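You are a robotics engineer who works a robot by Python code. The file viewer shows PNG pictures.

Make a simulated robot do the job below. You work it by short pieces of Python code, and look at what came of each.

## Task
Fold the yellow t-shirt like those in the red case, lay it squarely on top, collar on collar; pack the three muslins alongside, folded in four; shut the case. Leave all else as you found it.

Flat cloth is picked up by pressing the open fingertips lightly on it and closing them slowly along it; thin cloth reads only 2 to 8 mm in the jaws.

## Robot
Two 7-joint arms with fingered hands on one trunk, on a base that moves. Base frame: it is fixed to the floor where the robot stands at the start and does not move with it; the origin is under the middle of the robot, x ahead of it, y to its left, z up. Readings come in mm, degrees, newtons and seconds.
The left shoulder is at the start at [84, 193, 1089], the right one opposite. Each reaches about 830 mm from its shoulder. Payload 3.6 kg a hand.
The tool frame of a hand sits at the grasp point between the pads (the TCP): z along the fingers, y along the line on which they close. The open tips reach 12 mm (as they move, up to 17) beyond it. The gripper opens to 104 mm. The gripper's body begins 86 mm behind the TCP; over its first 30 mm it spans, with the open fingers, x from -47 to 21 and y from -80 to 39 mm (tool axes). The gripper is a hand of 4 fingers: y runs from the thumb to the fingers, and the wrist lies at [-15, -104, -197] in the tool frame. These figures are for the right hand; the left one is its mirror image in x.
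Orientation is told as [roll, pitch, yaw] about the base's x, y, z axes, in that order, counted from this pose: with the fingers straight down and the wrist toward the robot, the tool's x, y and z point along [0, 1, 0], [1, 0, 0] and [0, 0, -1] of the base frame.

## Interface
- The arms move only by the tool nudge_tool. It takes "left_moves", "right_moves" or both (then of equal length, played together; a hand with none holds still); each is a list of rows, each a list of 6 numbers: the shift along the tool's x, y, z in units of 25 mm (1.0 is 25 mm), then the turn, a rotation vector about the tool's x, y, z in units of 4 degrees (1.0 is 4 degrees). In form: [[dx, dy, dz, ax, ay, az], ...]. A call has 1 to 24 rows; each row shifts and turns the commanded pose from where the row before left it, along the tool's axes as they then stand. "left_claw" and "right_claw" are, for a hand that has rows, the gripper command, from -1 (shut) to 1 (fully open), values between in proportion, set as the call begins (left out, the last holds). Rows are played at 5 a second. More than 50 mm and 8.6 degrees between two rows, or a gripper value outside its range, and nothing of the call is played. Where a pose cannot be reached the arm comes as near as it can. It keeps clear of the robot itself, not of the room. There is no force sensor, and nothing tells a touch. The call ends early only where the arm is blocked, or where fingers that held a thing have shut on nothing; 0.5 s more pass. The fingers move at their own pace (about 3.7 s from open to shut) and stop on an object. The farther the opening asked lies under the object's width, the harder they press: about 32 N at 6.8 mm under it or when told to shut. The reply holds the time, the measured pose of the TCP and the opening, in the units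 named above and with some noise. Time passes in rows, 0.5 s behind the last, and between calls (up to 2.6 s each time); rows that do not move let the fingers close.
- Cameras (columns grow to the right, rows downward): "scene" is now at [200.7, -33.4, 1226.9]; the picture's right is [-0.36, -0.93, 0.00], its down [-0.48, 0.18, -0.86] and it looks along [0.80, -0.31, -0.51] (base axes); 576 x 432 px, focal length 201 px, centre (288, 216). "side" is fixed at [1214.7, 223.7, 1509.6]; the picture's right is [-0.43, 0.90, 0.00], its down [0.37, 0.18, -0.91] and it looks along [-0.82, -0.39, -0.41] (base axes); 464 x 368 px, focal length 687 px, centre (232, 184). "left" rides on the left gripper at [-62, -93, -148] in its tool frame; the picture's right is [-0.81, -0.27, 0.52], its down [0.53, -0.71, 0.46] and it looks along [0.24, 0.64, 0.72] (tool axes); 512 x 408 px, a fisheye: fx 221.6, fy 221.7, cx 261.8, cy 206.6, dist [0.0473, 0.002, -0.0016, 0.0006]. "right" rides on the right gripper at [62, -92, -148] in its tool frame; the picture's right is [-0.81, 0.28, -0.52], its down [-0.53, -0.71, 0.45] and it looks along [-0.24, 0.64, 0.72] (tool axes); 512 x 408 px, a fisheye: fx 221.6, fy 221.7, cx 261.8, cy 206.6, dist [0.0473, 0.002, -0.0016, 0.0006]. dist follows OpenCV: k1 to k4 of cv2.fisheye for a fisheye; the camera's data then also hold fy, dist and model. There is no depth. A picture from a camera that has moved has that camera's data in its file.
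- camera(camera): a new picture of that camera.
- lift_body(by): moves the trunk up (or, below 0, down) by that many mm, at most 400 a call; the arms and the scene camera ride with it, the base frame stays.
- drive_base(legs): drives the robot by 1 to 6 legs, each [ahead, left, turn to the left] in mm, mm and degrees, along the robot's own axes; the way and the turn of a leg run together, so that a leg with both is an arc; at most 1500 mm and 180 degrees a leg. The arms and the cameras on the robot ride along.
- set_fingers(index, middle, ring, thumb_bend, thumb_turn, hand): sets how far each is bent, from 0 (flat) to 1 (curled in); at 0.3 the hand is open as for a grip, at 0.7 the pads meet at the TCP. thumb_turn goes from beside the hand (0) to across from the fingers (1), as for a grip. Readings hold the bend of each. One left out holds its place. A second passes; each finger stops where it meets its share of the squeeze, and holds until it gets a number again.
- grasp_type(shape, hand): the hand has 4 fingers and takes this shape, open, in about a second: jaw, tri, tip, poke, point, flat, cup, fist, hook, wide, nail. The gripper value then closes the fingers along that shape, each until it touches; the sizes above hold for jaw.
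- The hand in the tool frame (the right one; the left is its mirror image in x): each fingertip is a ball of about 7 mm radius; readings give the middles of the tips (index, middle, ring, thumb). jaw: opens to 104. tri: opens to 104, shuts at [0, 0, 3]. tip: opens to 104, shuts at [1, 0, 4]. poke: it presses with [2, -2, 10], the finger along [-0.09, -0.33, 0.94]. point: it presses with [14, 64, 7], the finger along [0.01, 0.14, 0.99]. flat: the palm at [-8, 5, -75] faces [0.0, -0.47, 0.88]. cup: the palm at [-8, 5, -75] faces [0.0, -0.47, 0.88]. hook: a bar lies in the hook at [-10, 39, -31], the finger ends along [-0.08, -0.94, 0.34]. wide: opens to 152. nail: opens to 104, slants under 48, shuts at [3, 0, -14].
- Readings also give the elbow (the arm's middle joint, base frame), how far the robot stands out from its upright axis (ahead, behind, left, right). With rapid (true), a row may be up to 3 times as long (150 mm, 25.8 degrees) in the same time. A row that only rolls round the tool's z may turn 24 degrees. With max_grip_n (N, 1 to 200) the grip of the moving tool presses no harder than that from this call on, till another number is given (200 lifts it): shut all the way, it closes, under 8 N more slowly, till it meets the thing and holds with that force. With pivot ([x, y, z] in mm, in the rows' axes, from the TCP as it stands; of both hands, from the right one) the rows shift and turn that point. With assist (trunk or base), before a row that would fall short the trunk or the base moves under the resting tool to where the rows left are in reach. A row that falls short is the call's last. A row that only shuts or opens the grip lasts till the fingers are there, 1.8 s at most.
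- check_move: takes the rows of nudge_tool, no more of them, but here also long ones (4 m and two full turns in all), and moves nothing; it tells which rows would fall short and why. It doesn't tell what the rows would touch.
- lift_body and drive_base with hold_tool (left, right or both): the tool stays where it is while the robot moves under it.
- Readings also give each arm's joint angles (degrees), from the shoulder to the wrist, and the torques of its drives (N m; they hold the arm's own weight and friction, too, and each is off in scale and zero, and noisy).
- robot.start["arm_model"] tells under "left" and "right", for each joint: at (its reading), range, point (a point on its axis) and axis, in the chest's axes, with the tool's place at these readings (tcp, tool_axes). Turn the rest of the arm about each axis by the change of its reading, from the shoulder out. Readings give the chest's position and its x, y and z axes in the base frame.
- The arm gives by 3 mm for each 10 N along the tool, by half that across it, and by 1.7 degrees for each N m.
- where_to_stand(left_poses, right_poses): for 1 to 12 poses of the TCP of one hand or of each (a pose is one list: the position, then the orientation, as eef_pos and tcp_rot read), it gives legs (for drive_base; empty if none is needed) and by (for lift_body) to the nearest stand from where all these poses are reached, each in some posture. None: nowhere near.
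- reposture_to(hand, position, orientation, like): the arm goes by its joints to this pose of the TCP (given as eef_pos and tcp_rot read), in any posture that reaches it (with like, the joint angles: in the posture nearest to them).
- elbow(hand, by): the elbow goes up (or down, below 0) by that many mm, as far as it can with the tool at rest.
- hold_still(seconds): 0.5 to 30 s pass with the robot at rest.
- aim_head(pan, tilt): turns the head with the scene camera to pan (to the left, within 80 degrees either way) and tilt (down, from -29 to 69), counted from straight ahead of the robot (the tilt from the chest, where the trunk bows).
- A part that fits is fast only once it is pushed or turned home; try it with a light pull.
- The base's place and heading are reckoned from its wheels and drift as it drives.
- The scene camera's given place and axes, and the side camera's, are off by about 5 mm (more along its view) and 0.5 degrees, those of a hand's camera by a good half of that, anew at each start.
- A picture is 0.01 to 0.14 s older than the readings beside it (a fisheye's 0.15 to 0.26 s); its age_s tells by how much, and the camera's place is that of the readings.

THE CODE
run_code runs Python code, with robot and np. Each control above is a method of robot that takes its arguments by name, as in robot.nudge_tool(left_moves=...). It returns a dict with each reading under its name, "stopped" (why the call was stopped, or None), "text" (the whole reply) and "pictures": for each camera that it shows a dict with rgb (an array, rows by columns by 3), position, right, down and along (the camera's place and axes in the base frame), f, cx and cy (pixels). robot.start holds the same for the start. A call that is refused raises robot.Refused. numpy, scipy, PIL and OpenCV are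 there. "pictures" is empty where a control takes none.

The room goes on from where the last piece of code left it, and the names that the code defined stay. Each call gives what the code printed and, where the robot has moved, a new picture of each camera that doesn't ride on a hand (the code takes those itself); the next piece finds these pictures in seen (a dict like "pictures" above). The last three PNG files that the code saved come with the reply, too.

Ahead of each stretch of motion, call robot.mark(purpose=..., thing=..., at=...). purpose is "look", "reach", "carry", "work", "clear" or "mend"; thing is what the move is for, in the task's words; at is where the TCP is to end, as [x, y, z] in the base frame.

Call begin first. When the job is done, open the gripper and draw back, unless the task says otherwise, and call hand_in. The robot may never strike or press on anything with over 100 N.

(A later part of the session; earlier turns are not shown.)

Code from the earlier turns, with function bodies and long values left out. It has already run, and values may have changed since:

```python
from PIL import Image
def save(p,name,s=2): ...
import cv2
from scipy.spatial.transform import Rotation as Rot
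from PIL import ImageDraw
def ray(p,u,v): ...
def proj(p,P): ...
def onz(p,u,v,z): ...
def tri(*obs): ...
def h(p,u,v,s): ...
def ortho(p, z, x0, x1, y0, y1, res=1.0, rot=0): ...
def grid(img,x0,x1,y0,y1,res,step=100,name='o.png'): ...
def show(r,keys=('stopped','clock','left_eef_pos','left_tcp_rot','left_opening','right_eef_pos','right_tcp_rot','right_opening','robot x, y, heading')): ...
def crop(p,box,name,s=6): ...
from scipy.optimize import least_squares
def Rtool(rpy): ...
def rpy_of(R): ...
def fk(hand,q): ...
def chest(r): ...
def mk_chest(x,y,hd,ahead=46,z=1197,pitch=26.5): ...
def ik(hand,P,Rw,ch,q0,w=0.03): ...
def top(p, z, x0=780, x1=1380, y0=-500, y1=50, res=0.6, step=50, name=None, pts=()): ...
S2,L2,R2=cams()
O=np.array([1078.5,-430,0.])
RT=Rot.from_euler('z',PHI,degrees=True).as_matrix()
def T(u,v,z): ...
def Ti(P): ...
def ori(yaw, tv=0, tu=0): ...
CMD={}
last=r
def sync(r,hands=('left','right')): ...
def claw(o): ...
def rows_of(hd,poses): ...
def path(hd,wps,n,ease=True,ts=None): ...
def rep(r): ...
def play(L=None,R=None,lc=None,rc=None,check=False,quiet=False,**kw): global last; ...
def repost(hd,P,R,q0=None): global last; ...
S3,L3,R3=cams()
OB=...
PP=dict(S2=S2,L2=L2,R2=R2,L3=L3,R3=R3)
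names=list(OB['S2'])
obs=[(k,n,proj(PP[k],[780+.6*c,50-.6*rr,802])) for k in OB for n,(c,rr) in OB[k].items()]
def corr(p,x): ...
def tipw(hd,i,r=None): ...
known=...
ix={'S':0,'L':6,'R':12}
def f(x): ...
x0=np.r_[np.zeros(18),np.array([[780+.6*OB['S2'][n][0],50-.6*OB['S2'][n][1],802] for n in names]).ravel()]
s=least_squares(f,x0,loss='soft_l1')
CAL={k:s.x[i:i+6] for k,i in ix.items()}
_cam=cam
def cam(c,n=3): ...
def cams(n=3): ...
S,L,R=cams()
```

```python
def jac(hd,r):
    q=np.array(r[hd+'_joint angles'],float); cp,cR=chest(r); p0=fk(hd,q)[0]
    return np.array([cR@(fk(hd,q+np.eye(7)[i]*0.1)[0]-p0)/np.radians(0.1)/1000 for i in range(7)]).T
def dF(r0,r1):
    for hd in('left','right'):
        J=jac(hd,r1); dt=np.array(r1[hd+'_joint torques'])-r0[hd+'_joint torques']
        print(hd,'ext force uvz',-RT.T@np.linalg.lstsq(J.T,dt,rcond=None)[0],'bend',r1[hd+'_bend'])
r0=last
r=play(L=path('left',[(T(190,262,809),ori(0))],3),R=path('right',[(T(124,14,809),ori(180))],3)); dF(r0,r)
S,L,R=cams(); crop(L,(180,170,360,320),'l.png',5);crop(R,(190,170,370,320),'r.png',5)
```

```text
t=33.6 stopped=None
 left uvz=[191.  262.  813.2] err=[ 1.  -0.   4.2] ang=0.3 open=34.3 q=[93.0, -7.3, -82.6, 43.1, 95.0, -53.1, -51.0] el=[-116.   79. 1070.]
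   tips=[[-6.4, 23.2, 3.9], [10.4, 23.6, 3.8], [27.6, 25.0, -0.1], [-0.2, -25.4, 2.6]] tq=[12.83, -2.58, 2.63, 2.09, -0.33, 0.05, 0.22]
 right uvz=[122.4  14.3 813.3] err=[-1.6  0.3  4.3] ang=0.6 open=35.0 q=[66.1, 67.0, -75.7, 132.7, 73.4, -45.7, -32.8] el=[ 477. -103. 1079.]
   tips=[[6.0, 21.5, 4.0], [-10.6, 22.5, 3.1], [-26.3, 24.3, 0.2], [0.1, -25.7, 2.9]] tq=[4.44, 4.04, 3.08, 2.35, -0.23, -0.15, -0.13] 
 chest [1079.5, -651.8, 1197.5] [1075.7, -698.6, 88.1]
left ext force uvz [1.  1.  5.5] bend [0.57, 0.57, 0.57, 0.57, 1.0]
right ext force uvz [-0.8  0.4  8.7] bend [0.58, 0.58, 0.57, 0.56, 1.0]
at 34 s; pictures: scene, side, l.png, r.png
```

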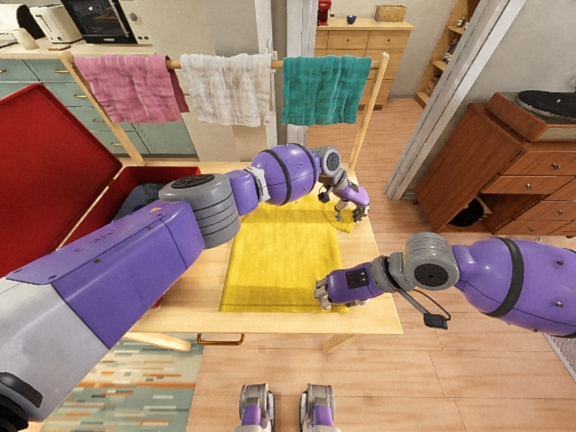

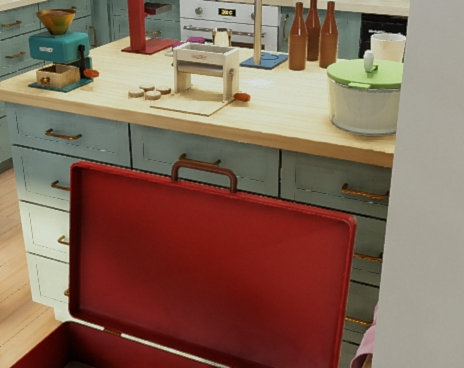

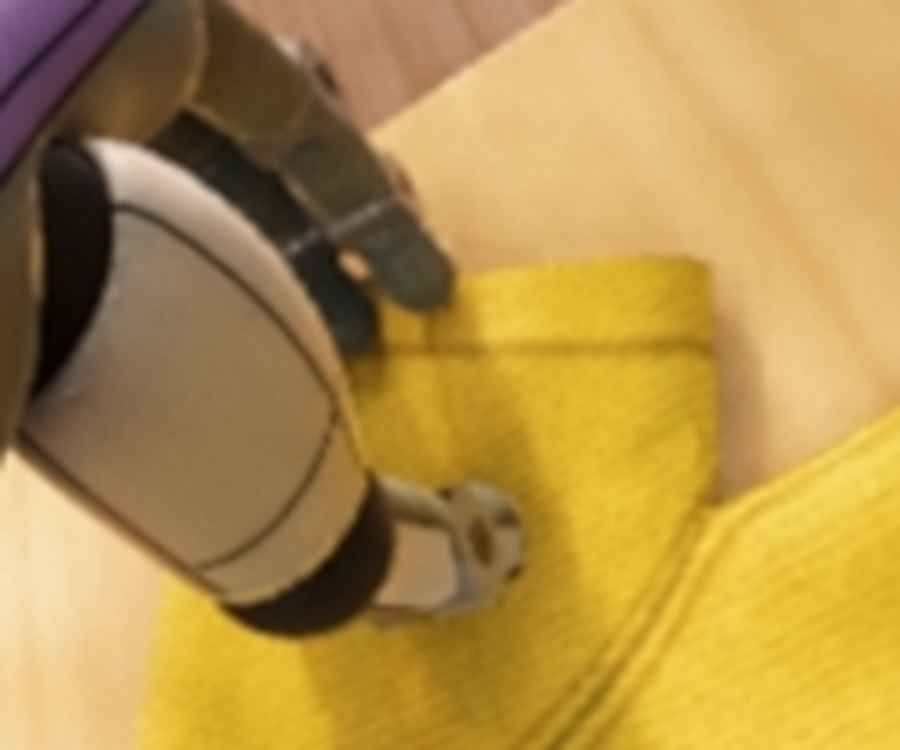

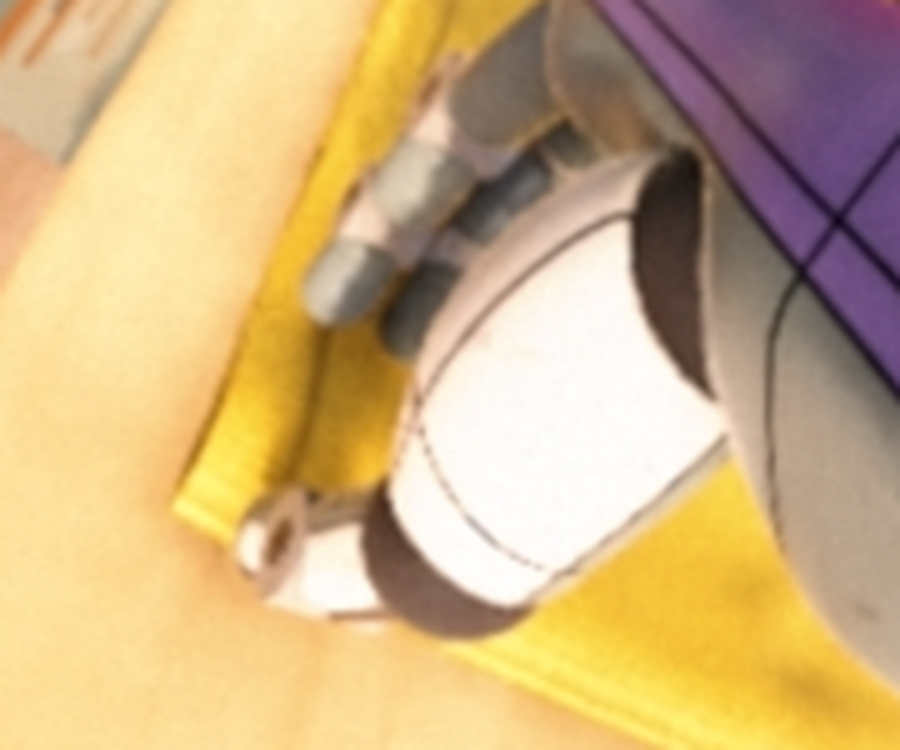

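```python
robot.mark(purpose='reach',thing='yellow t-shirt, pinch right hem corner and sleeve',at=T(110,14,812).tolist())
def lin(hd,P,R,n): return path(hd,[(P,R)],n,ease=False)
def closing(hd,dP,n=6,extra=2,z=None):
    P,R=CMD[hd]; out=[]
    for i in range(1,n+extra+1):
        Q=P+dP*min(i/n,1)
        if z is not None: Q[2]=z
        out.append((Q,R))
    return out
U=RT[:,0];V=RT[:,1];Z=RT[:,2]
r=play(L=closing('left',-14*U,z=811),R=closing('right',-14*U,z=811),lc=0,rc=0); dF(r0,r)
S,L,R=cams(); crop(L,(180,170,360,320),'l.png',5);crop(R,(190,170,370,320),'r.png',5);crop(S,(260,160,420,340),'s.png',6)
```

```text
t=35.7 stopped=None
 left uvz=[177.4 262.  813.9] err=[1.4 0.  2.9] ang=0.2 open=0.0 q=[94.3, -3.9, -85.6, 47.6, 97.2, -51.9, -49.5] el=[-134.   85. 1073.]
   tips=[[-7.9, 4.9, 4.6], [10.9, 3.0, 4.3], [26.6, -1.2, 0.5], [-0.4, -8.4, 3.4]] tq=[13.8, -2.19, 2.99, 1.79, -0.2, 0.16, 0.21]
 right uvz=[109.2  14.2 814.2] err=[-0.8  0.2  3.2] ang=0.4 open=0.0 q=[67.9, 64.6, -77.3, 133.4, 70.2, -46.9, -28.3] el=[ 471.  -93. 1072.]
   tips=[[7.5, 3.5, 3.7], [-9.1, 4.0, 4.2], [-27.0, -1.0, 0.9], [0.0, -8.0, 4.1]] tq=[5.08, 3.26, 2.99, 2.47, 0.1, 0.04, -0.12] 
 chest [1079.8, -651.4, 1196.8] [1075.7, -698.5, 88.1]
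left ext force uvz [1.7 0.1 4.2] bend [0.67, 0.71, 0.72, 0.7, 1.0]
right ext force uvz [ 1.  -0.3  8.9] bend [0.7, 0.71, 0.72, 0.7, 1.0]
at 36 s; pictures: scene, side, l.png, r.png, s.png
```

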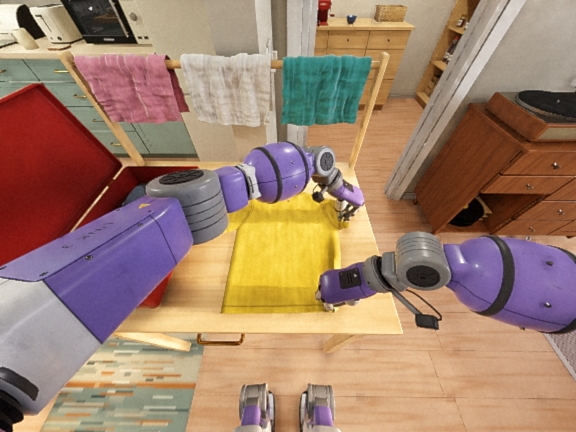

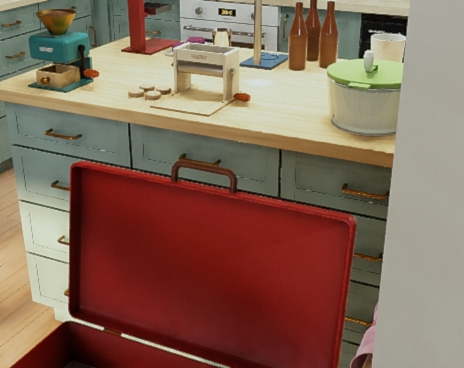

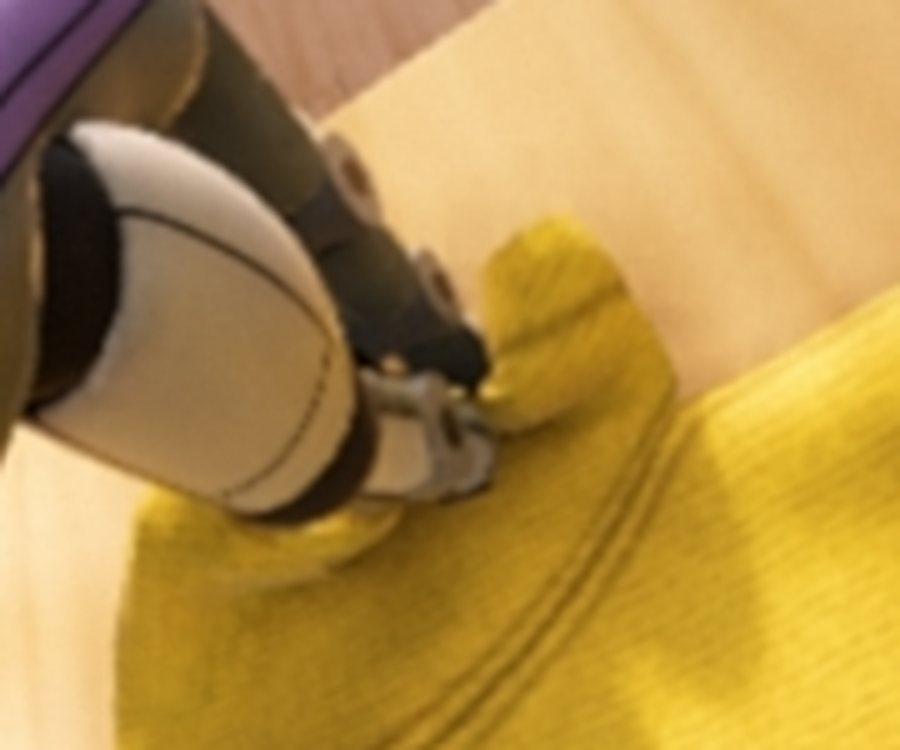

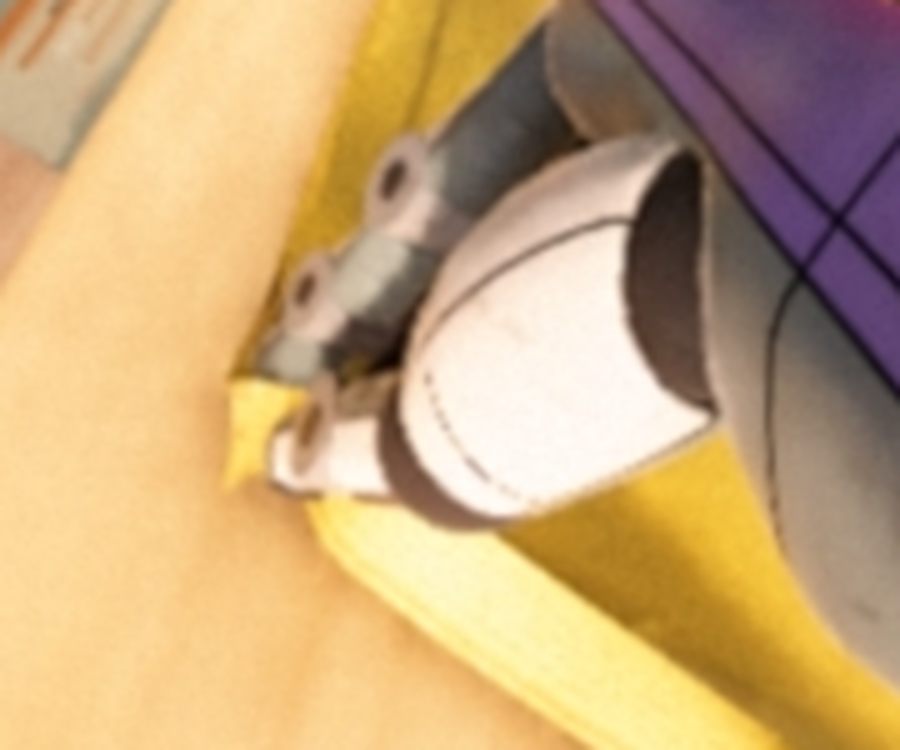

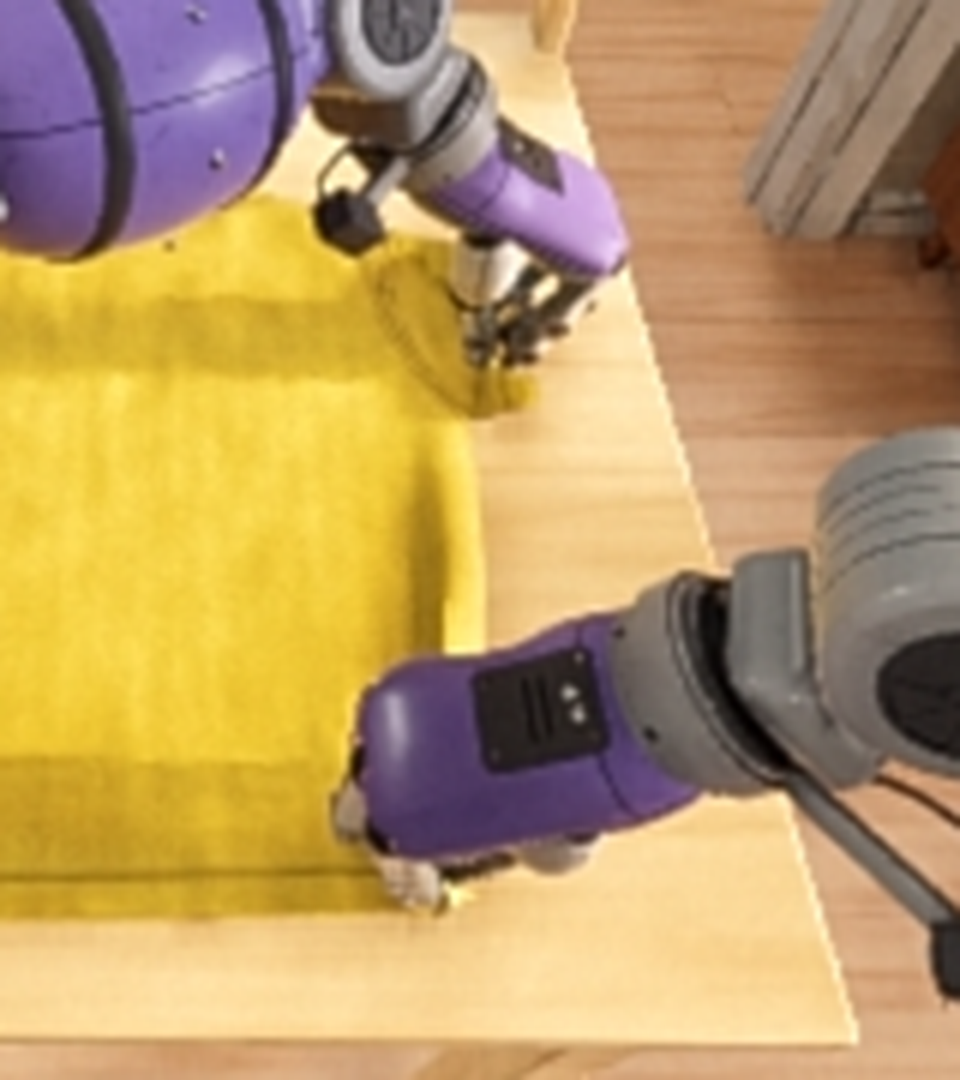

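```python
robot.mark(purpose='work',thing='yellow t-shirt, fold the right side in',at=T(60,14,824).tolist())
def arc(uf,rad,a,z0=813,s=1,k=1.0): return uf+s*rad*np.cos(np.radians(a)),z0+k*rad*np.sin(np.radians(a))
wl=[];wr=[]
for a in(25,50,75,95):
    u,z=arc(86,90,a,k=.92); wl.append((T(u,262,z),ori(0,tv=-20*a/180)))
    u,z=arc(86,24,a,k=1.25); wr.append((T(u,14,z),ori(180,tv=-40*a/180)))
ts=np.array([25,50,75,95])/95
r=play(L=path('left',wl,8,ts=ts),R=path('right',wr,8,ts=ts))
S,L,R=cams(); save(L,'l.png');save(R,'r.png');crop(S,(220,160,420,340),'s.png',5)
```

```text
t=38.0 stopped=None
 left uvz=[ 78.5 262.  896. ] err=[0.4 0.  0.5] ang=0.4 open=0.0 q=[94.9, 21.3, -77.1, 76.1, 102.9, -53.8, -48.6] el=[-271.   80. 1084.]
   tips=[[-7.9, 4.9, 4.6], [10.9, 3.0, 4.3], [26.6, -1.2, 0.5], [0.3, -6.0, 4.4]] tq=[16.15, -1.01, 6.97, 1.96, 0.36, 0.5, 0.21]
 right uvz=[ 83.7  14.3 843.6] err=[-0.2  0.3  0.7] ang=0.2 open=0.0 q=[78.5, 44.0, -79.4, 136.5, 59.9, -81.5, -2.3] el=[ 397.   -7. 1042.]
   tips=[[6.2, 3.7, 4.5], [-10.3, 3.5, 3.9], [-27.0, -1.0, 0.9], [-0.5, -7.2, 3.7]] tq=[8.95, 0.77, 5.53, 3.98, 0.26, 0.44, -0.08] 
 chest [1079.9, -650.9, 1197.0] [1075.7, -698.6, 88.1]
at 38 s; pictures: scene, side, l.png, r.png, s.png
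```

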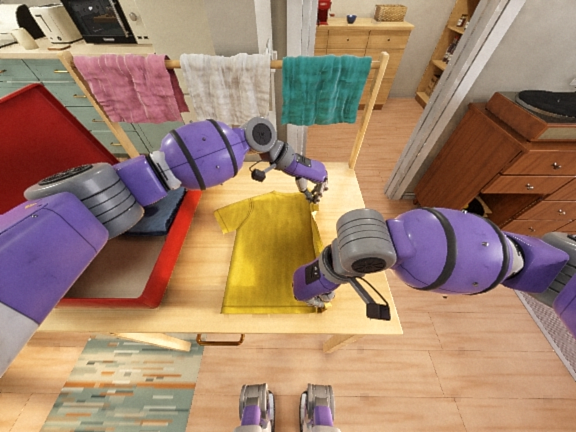

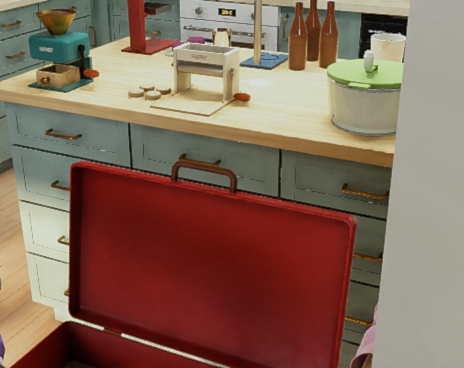

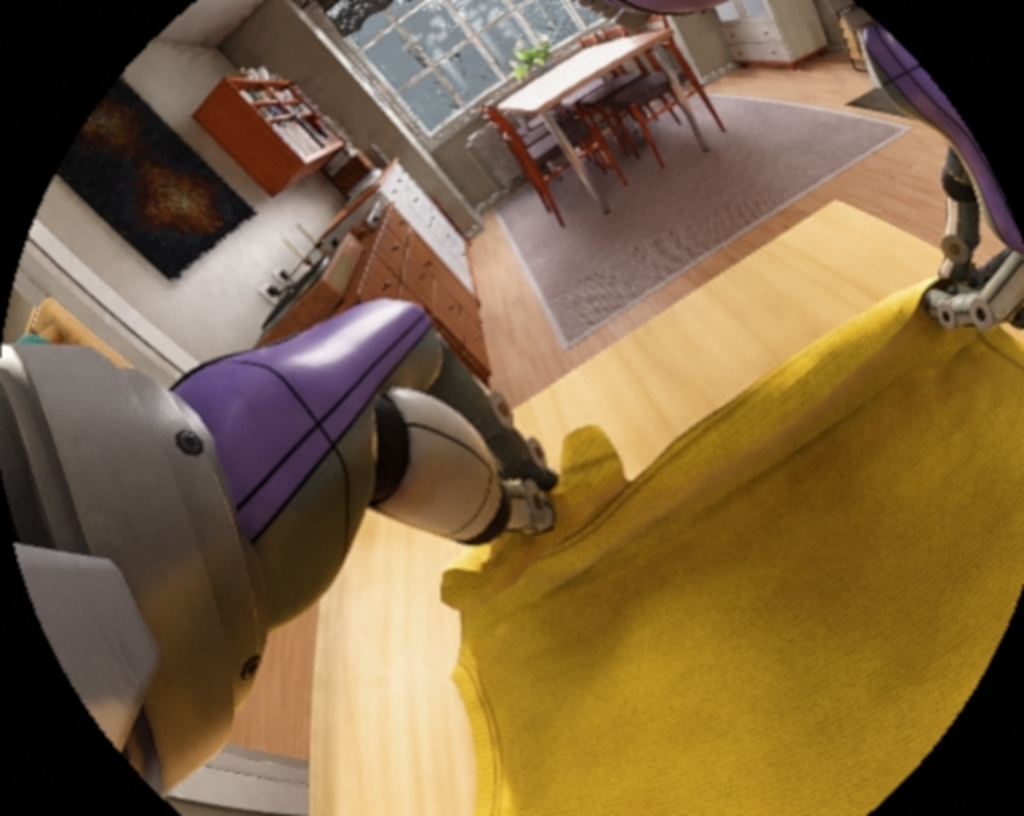

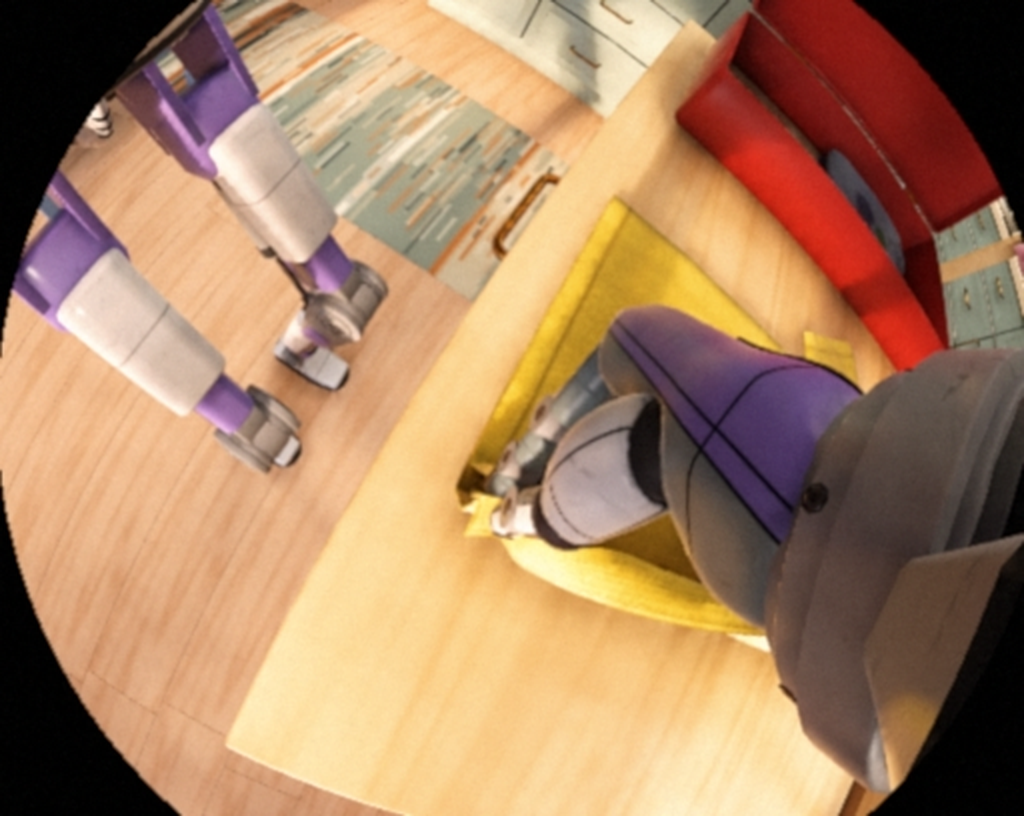

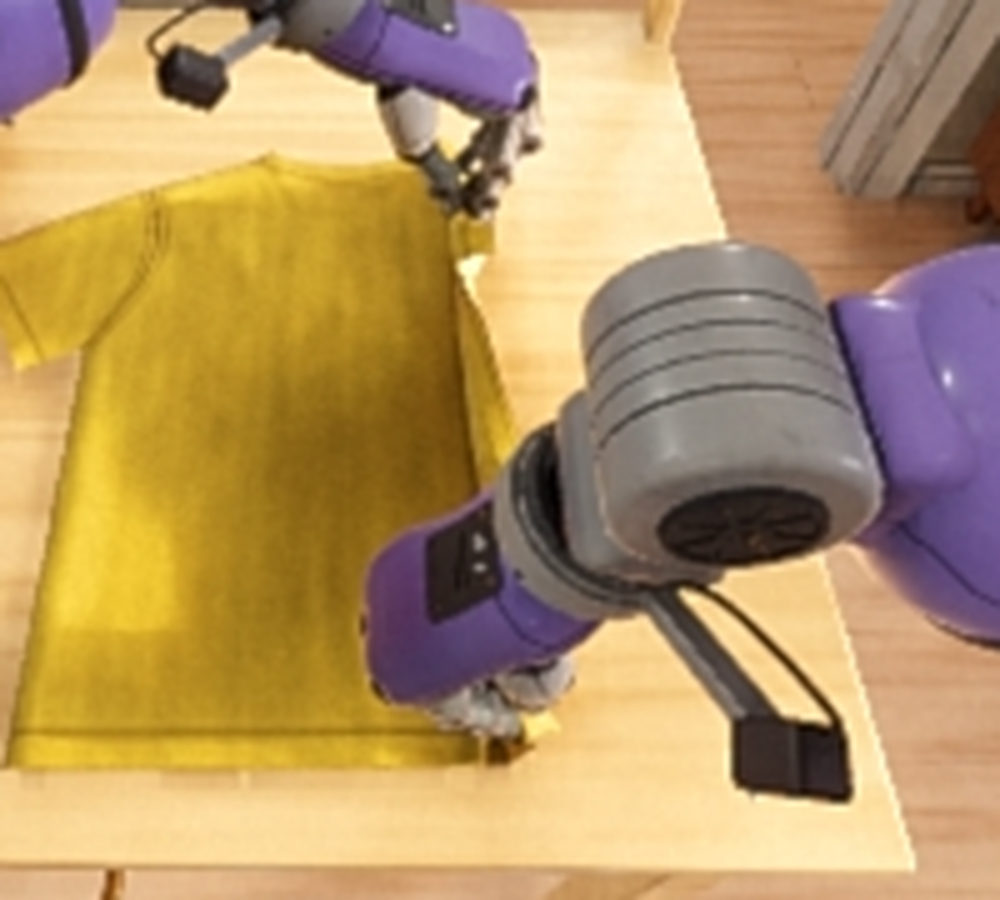

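```python
wl=[(T(45,262,884),ori(0,tv=-14)),(T(12,262,856),ori(0,tv=-18)),(T(-2,262,828),ori(0,tv=-20))]
wr=[(T(70,14,841),ori(180,tv=-29)),(T(58,14,834),ori(180,tv=-36)),(T(52,14,826),ori(180,tv=-42))]
ts=np.array([1,2,3])/3
r=play(L=path('left',wl,8,ts=ts),R=path('right',wr,8,ts=ts))
S,L,R=cams(); save(L,'l.png');save(R,'r.png');crop(S,(200,160,400,340),'s.png',5)
```

```text
t=40.0 stopped=None
 left uvz=[ -1.6 262.3 827.7] err=[ 0.4  0.3 -0.3] ang=0.2 open=0.0 q=[80.8, 29.8, -67.9, 70.4, 115.2, -55.2, -75.2] el=[-316.   34. 1031.]
   tips=[[-7.9, 4.9, 4.6], [10.9, 3.0, 4.3], [26.6, -1.2, 0.5], [0.3, -6.0, 4.4]] tq=[14.61, 0.51, 6.18, 3.23, 0.39, 0.4, 0.28]
 right uvz=[ 52.3  14.7 826.3] err=[0.3 0.7 0.3] ang=0.1 open=0.0 q=[84.8, 21.1, -90.3, 122.3, 59.6, -100.6, 9.7] el=[ 286.   54. 1029.]
   tips=[[6.2, 3.7, 4.5], [-10.3, 3.5, 3.9], [-27.0, -1.0, 0.9], [-0.5, -7.2, 3.7]] tq=[10.42, -1.48, 6.06, 4.37, 0.4, 0.15, -0.06] 
 chest [1079.7, -650.7, 1196.7] [1075.6, -698.5, 88.1]
at 40 s; pictures: scene, side, l.png, r.png, s.png
```

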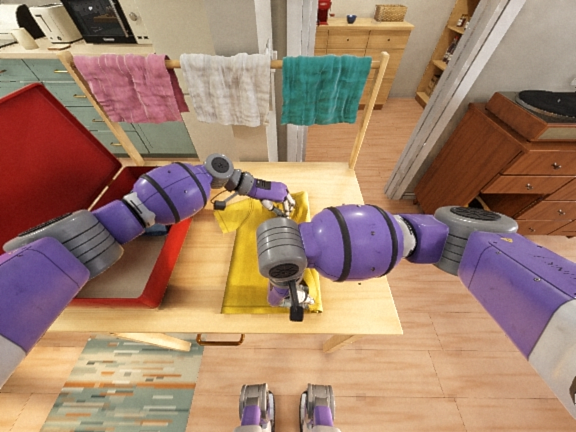

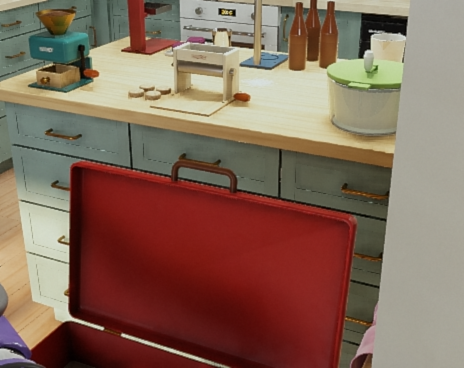

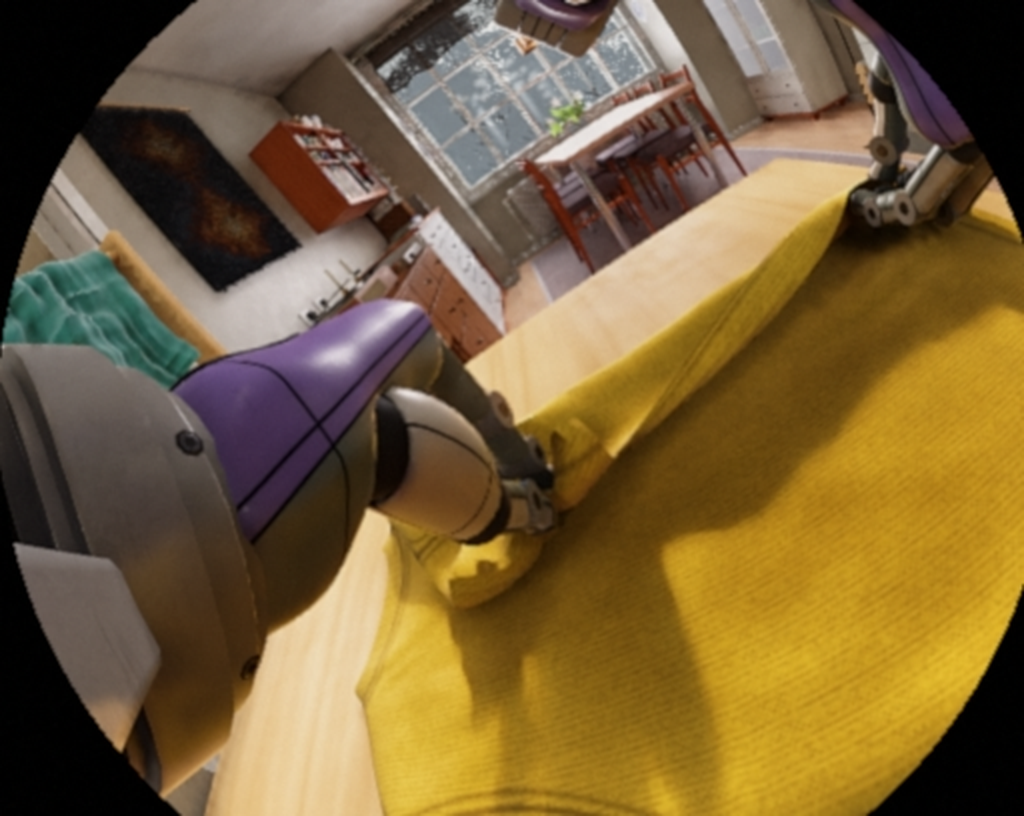

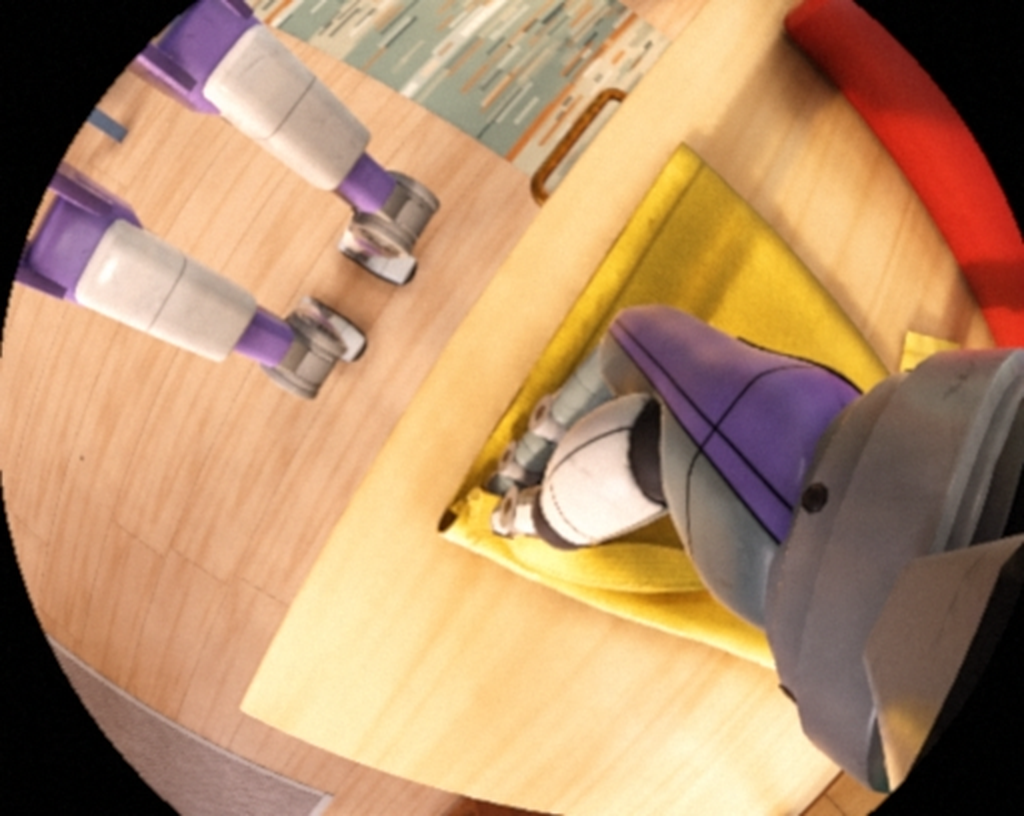

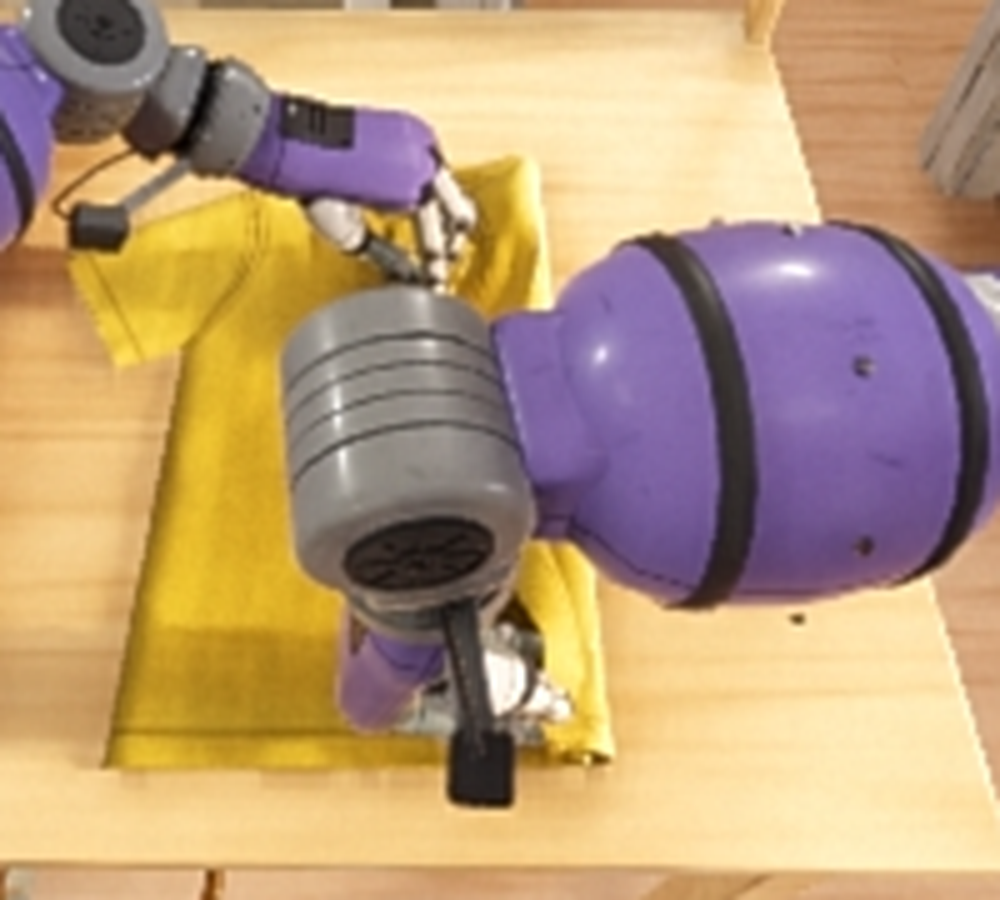

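```python
def topT(p,z,u0=-280,u1=280,v0=-60,v1=440,res=0.6,step=50,name='a.png',pts=(),lines=()):
    us=np.arange(u0,u1,res);vs=np.arange(v1,v0,-res)
    X,Y=np.meshgrid(us,vs)
    P=np.stack([X,Y,np.full_like(X,z,dtype=float)],-1)@RT.T+O
    uv=proj(p,P).astype(np.float32)
    im=Image.fromarray(cv2.remap(p['rgb'],uv[...,0],uv[...,1],cv2.INTER_CUBIC)); d=ImageDraw.Draw(im,'RGBA')
    for x in np.arange(np.ceil(u0/step)*step,u1,step):
        c=(x-u0)/res; d.line([(c,0),(c,im.height)],fill=(0,0,0,50)); d.text((c+2,2),str(int(x)),fill=(0,0,255,255))
    for y in np.arange(np.ceil(v0/step)*step,v1,step):
        rr=(v1-y)/res; d.line([(0,rr),(im.width,rr)],fill=(0,0,0,50)); d.text((2,rr),str(int(y)),fill=(0,0,255,255))
    for q in pts:
        c=(q[0]-u0)/res;rr=(v1-q[1])/res; d.ellipse([c-4,rr-4,c+4,rr+4],outline=(255,0,0,255))
    for l in lines: d.line([((q[0]-u0)/res,(v1-q[1])/res) for q in l],fill=(255,0,0,160))
    im.save(name)
GL=[[(86,-20),(86,420)],[(-86,-20),(-86,420)]]
topT(S,806,name='a.png',lines=GL);topT(R,806,name='b.png',lines=GL)
```

```text
at 40 s; pictures: a.png, b.png
```

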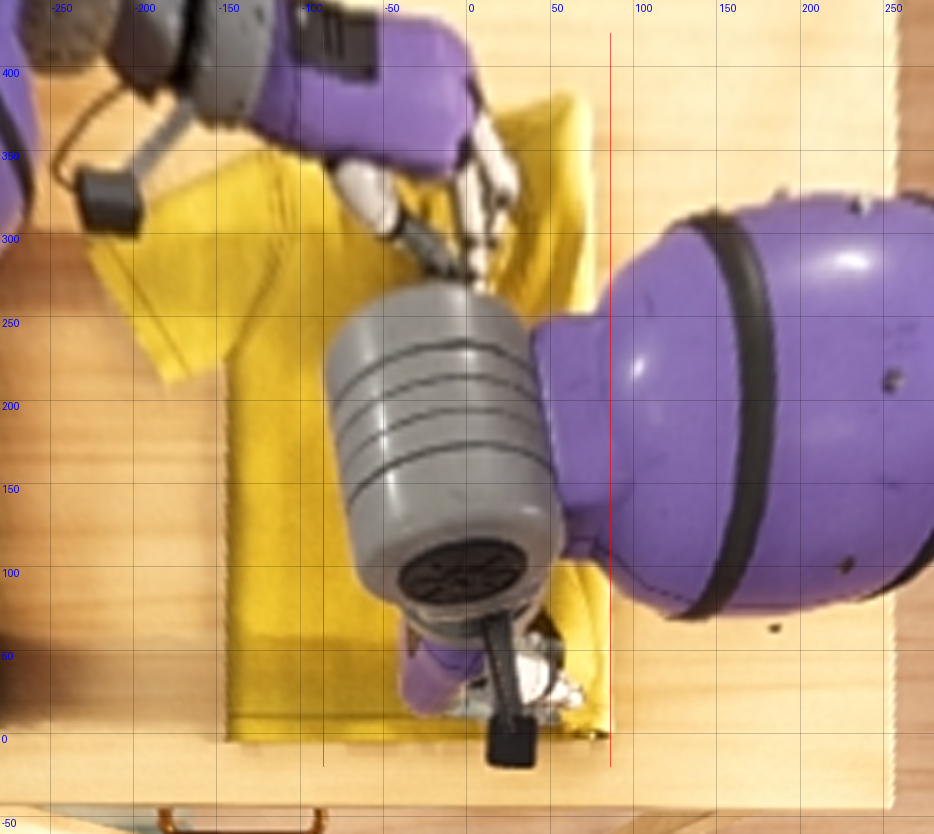

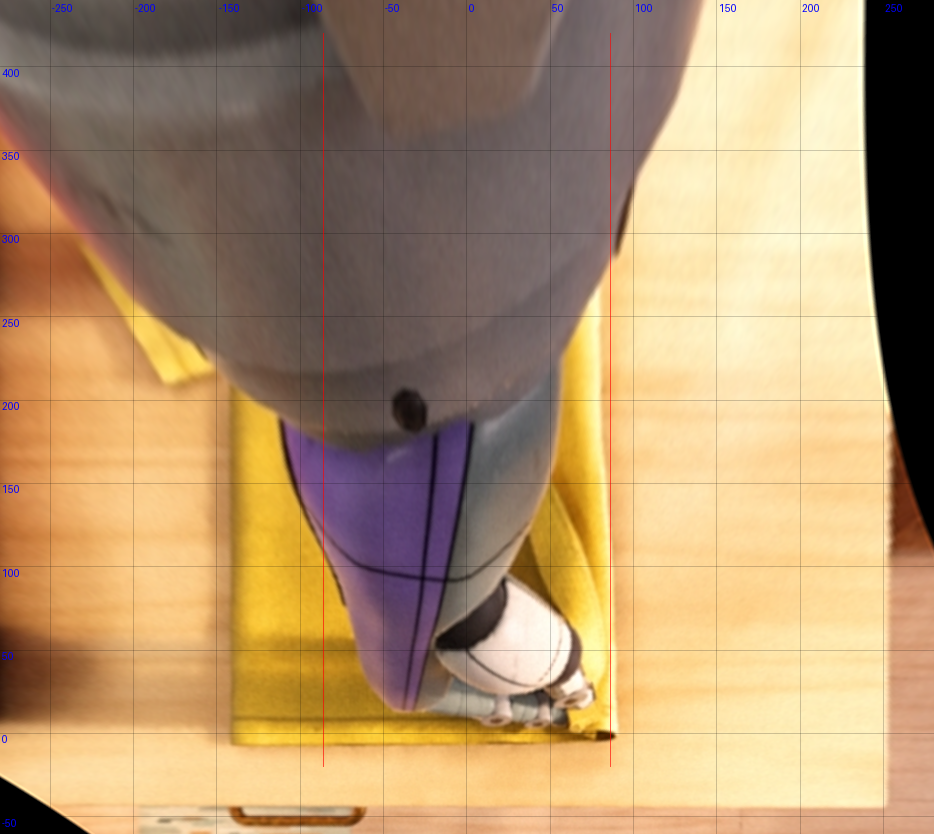

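```python
r=play(L=path('left',[(T(18,262,830),ori(0,tv=-20))],3),R=path('right',[(T(54,14,826),ori(180,tv=-42))],3),quiet=True)
robot.mark(purpose='clear',thing='yellow t-shirt',at=T(20,60,900).tolist())
wl=[(T(16,262,833),ori(0,tv=-20)),(T(-20,262,845),ori(0,tv=-15)),(T(-110,225,905),ori(0))]
wr=[(T(50,14,833),ori(180,tv=-34)),(T(20,14,838),ori(180,tv=-20)),(T(40,60,905),ori(180))]
ts=np.array([.3,.6,1])
r=play(L=path('left',wl,14,ts=ts,ease=False),R=path('right',wr,14,ts=ts,ease=False),lc=30,rc=30)
S,L,R=cams(); save(L,'l.png');save(R,'r.png');topT(S,806,name='a.png',lines=GL)
```

```text
t=44.5 stopped=None
 left uvz=[-110.   224.9  905.3] err=[-0.  -0.1  0.3] ang=0.2 open=31.0 q=[95.6, 47.8, -75.9, 94.2, 104.2, -64.3, -51.8] el=[-397.   15. 1113.]
   tips=[[-5.8, 22.2, 4.0], [11.5, 21.6, 3.6], [27.6, 23.4, 1.6], [-0.1, -23.1, 3.3]] tq=[13.7, 1.22, 7.36, 1.28, 0.4, 0.34, 0.19]
 right uvz=[ 40.3  60.4 905.4] err=[0.3 0.4 0.4] ang=0.1 open=31.7 q=[80.2, 48.8, -68.6, 132.3, 76.7, -63.8, -14.2] el=[ 417.  -14. 1063.]
   tips=[[6.5, 21.6, 3.7], [-11.0, 22.1, 4.1], [-27.5, 23.1, 1.1], [-0.1, -22.8, 2.9]] tq=[9.34, 0.99, 6.71, 3.44, 0.35, 0.61, -0.04] 
 chest [1079.8, -650.9, 1197.0] [1075.7, -698.6, 88.1]
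at 44 s; pictures: scene, side, l.png, r.png, a.png
```

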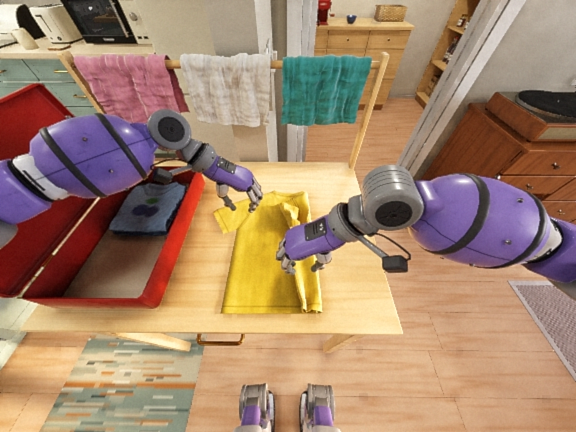

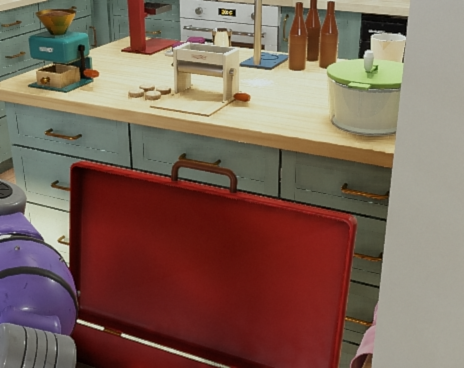

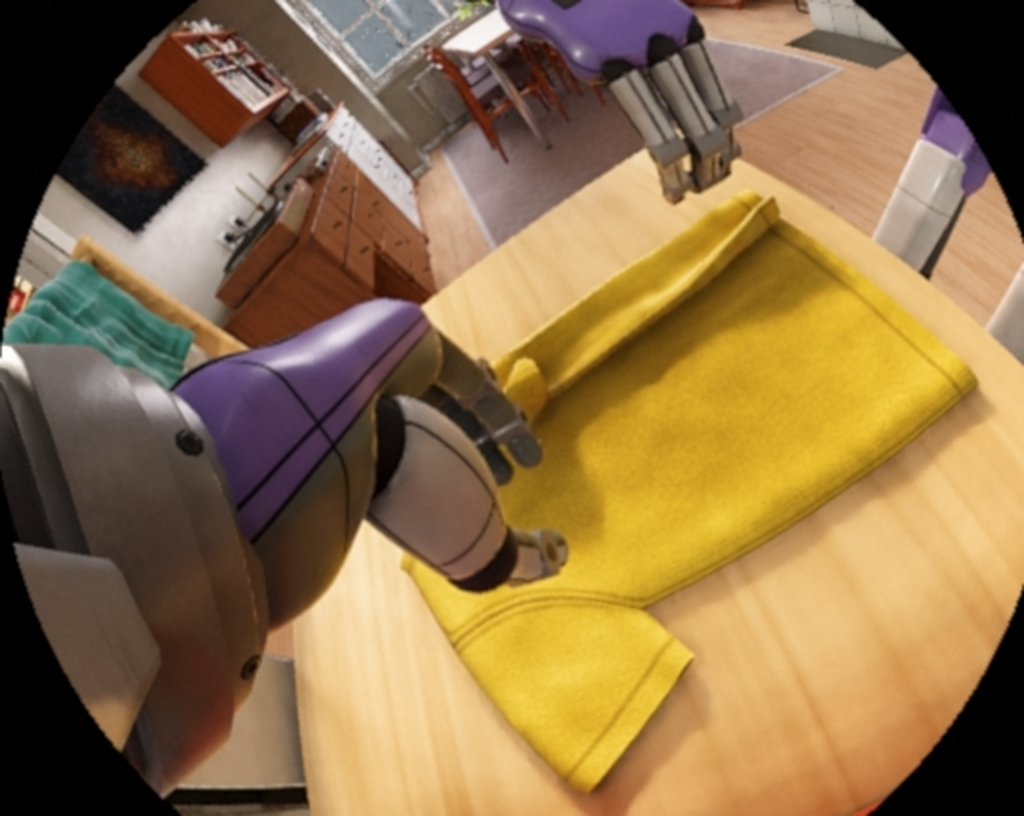

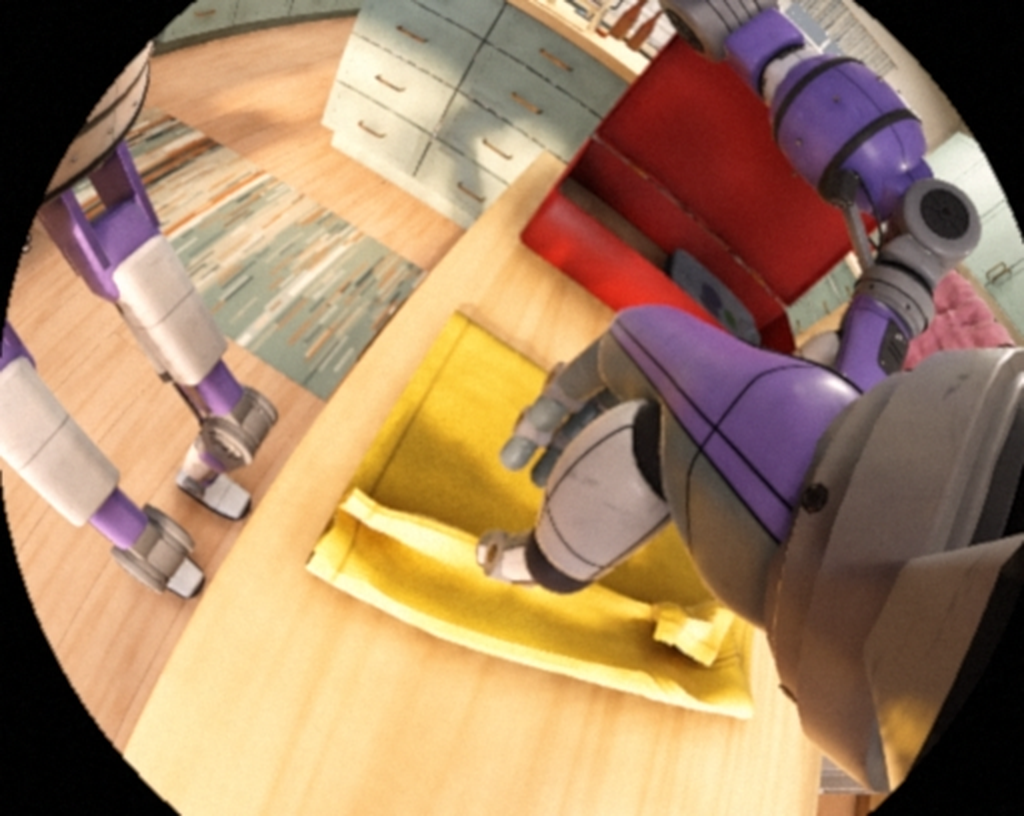

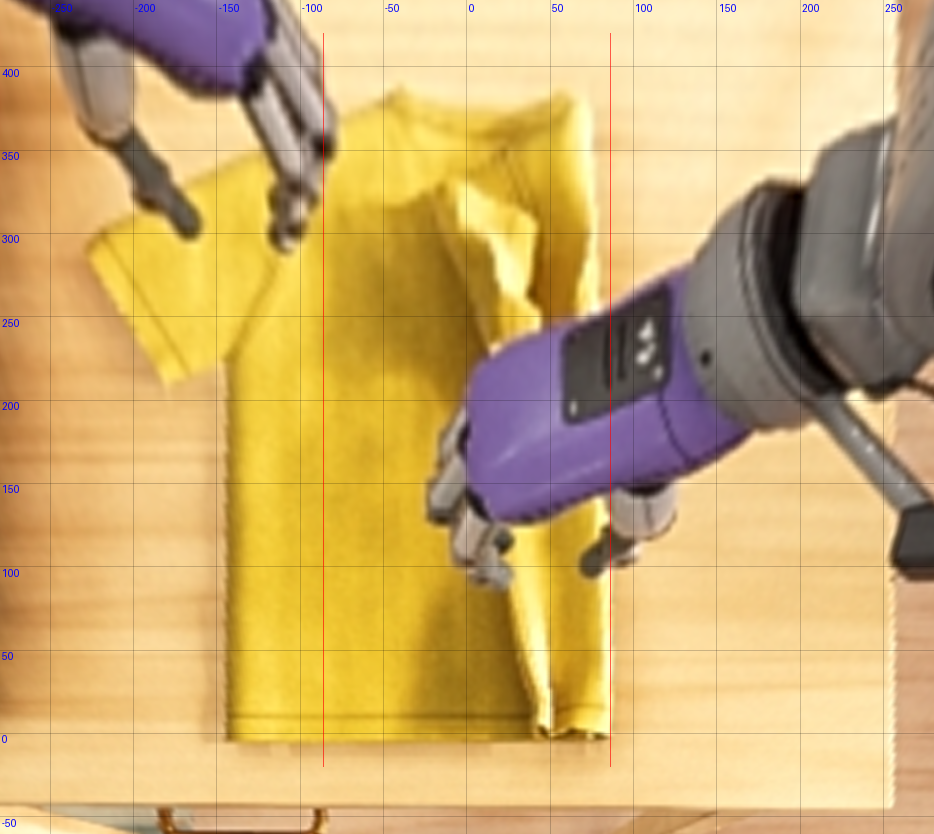

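```python
crop(S,(255,180,345,325),'s.png',8);crop(R,(140,220,400,380),'r.png',5);crop(L,(220,80,420,280),'l.png',5)
```

```text
at 44 s; pictures: s.png, r.png, l.png
```

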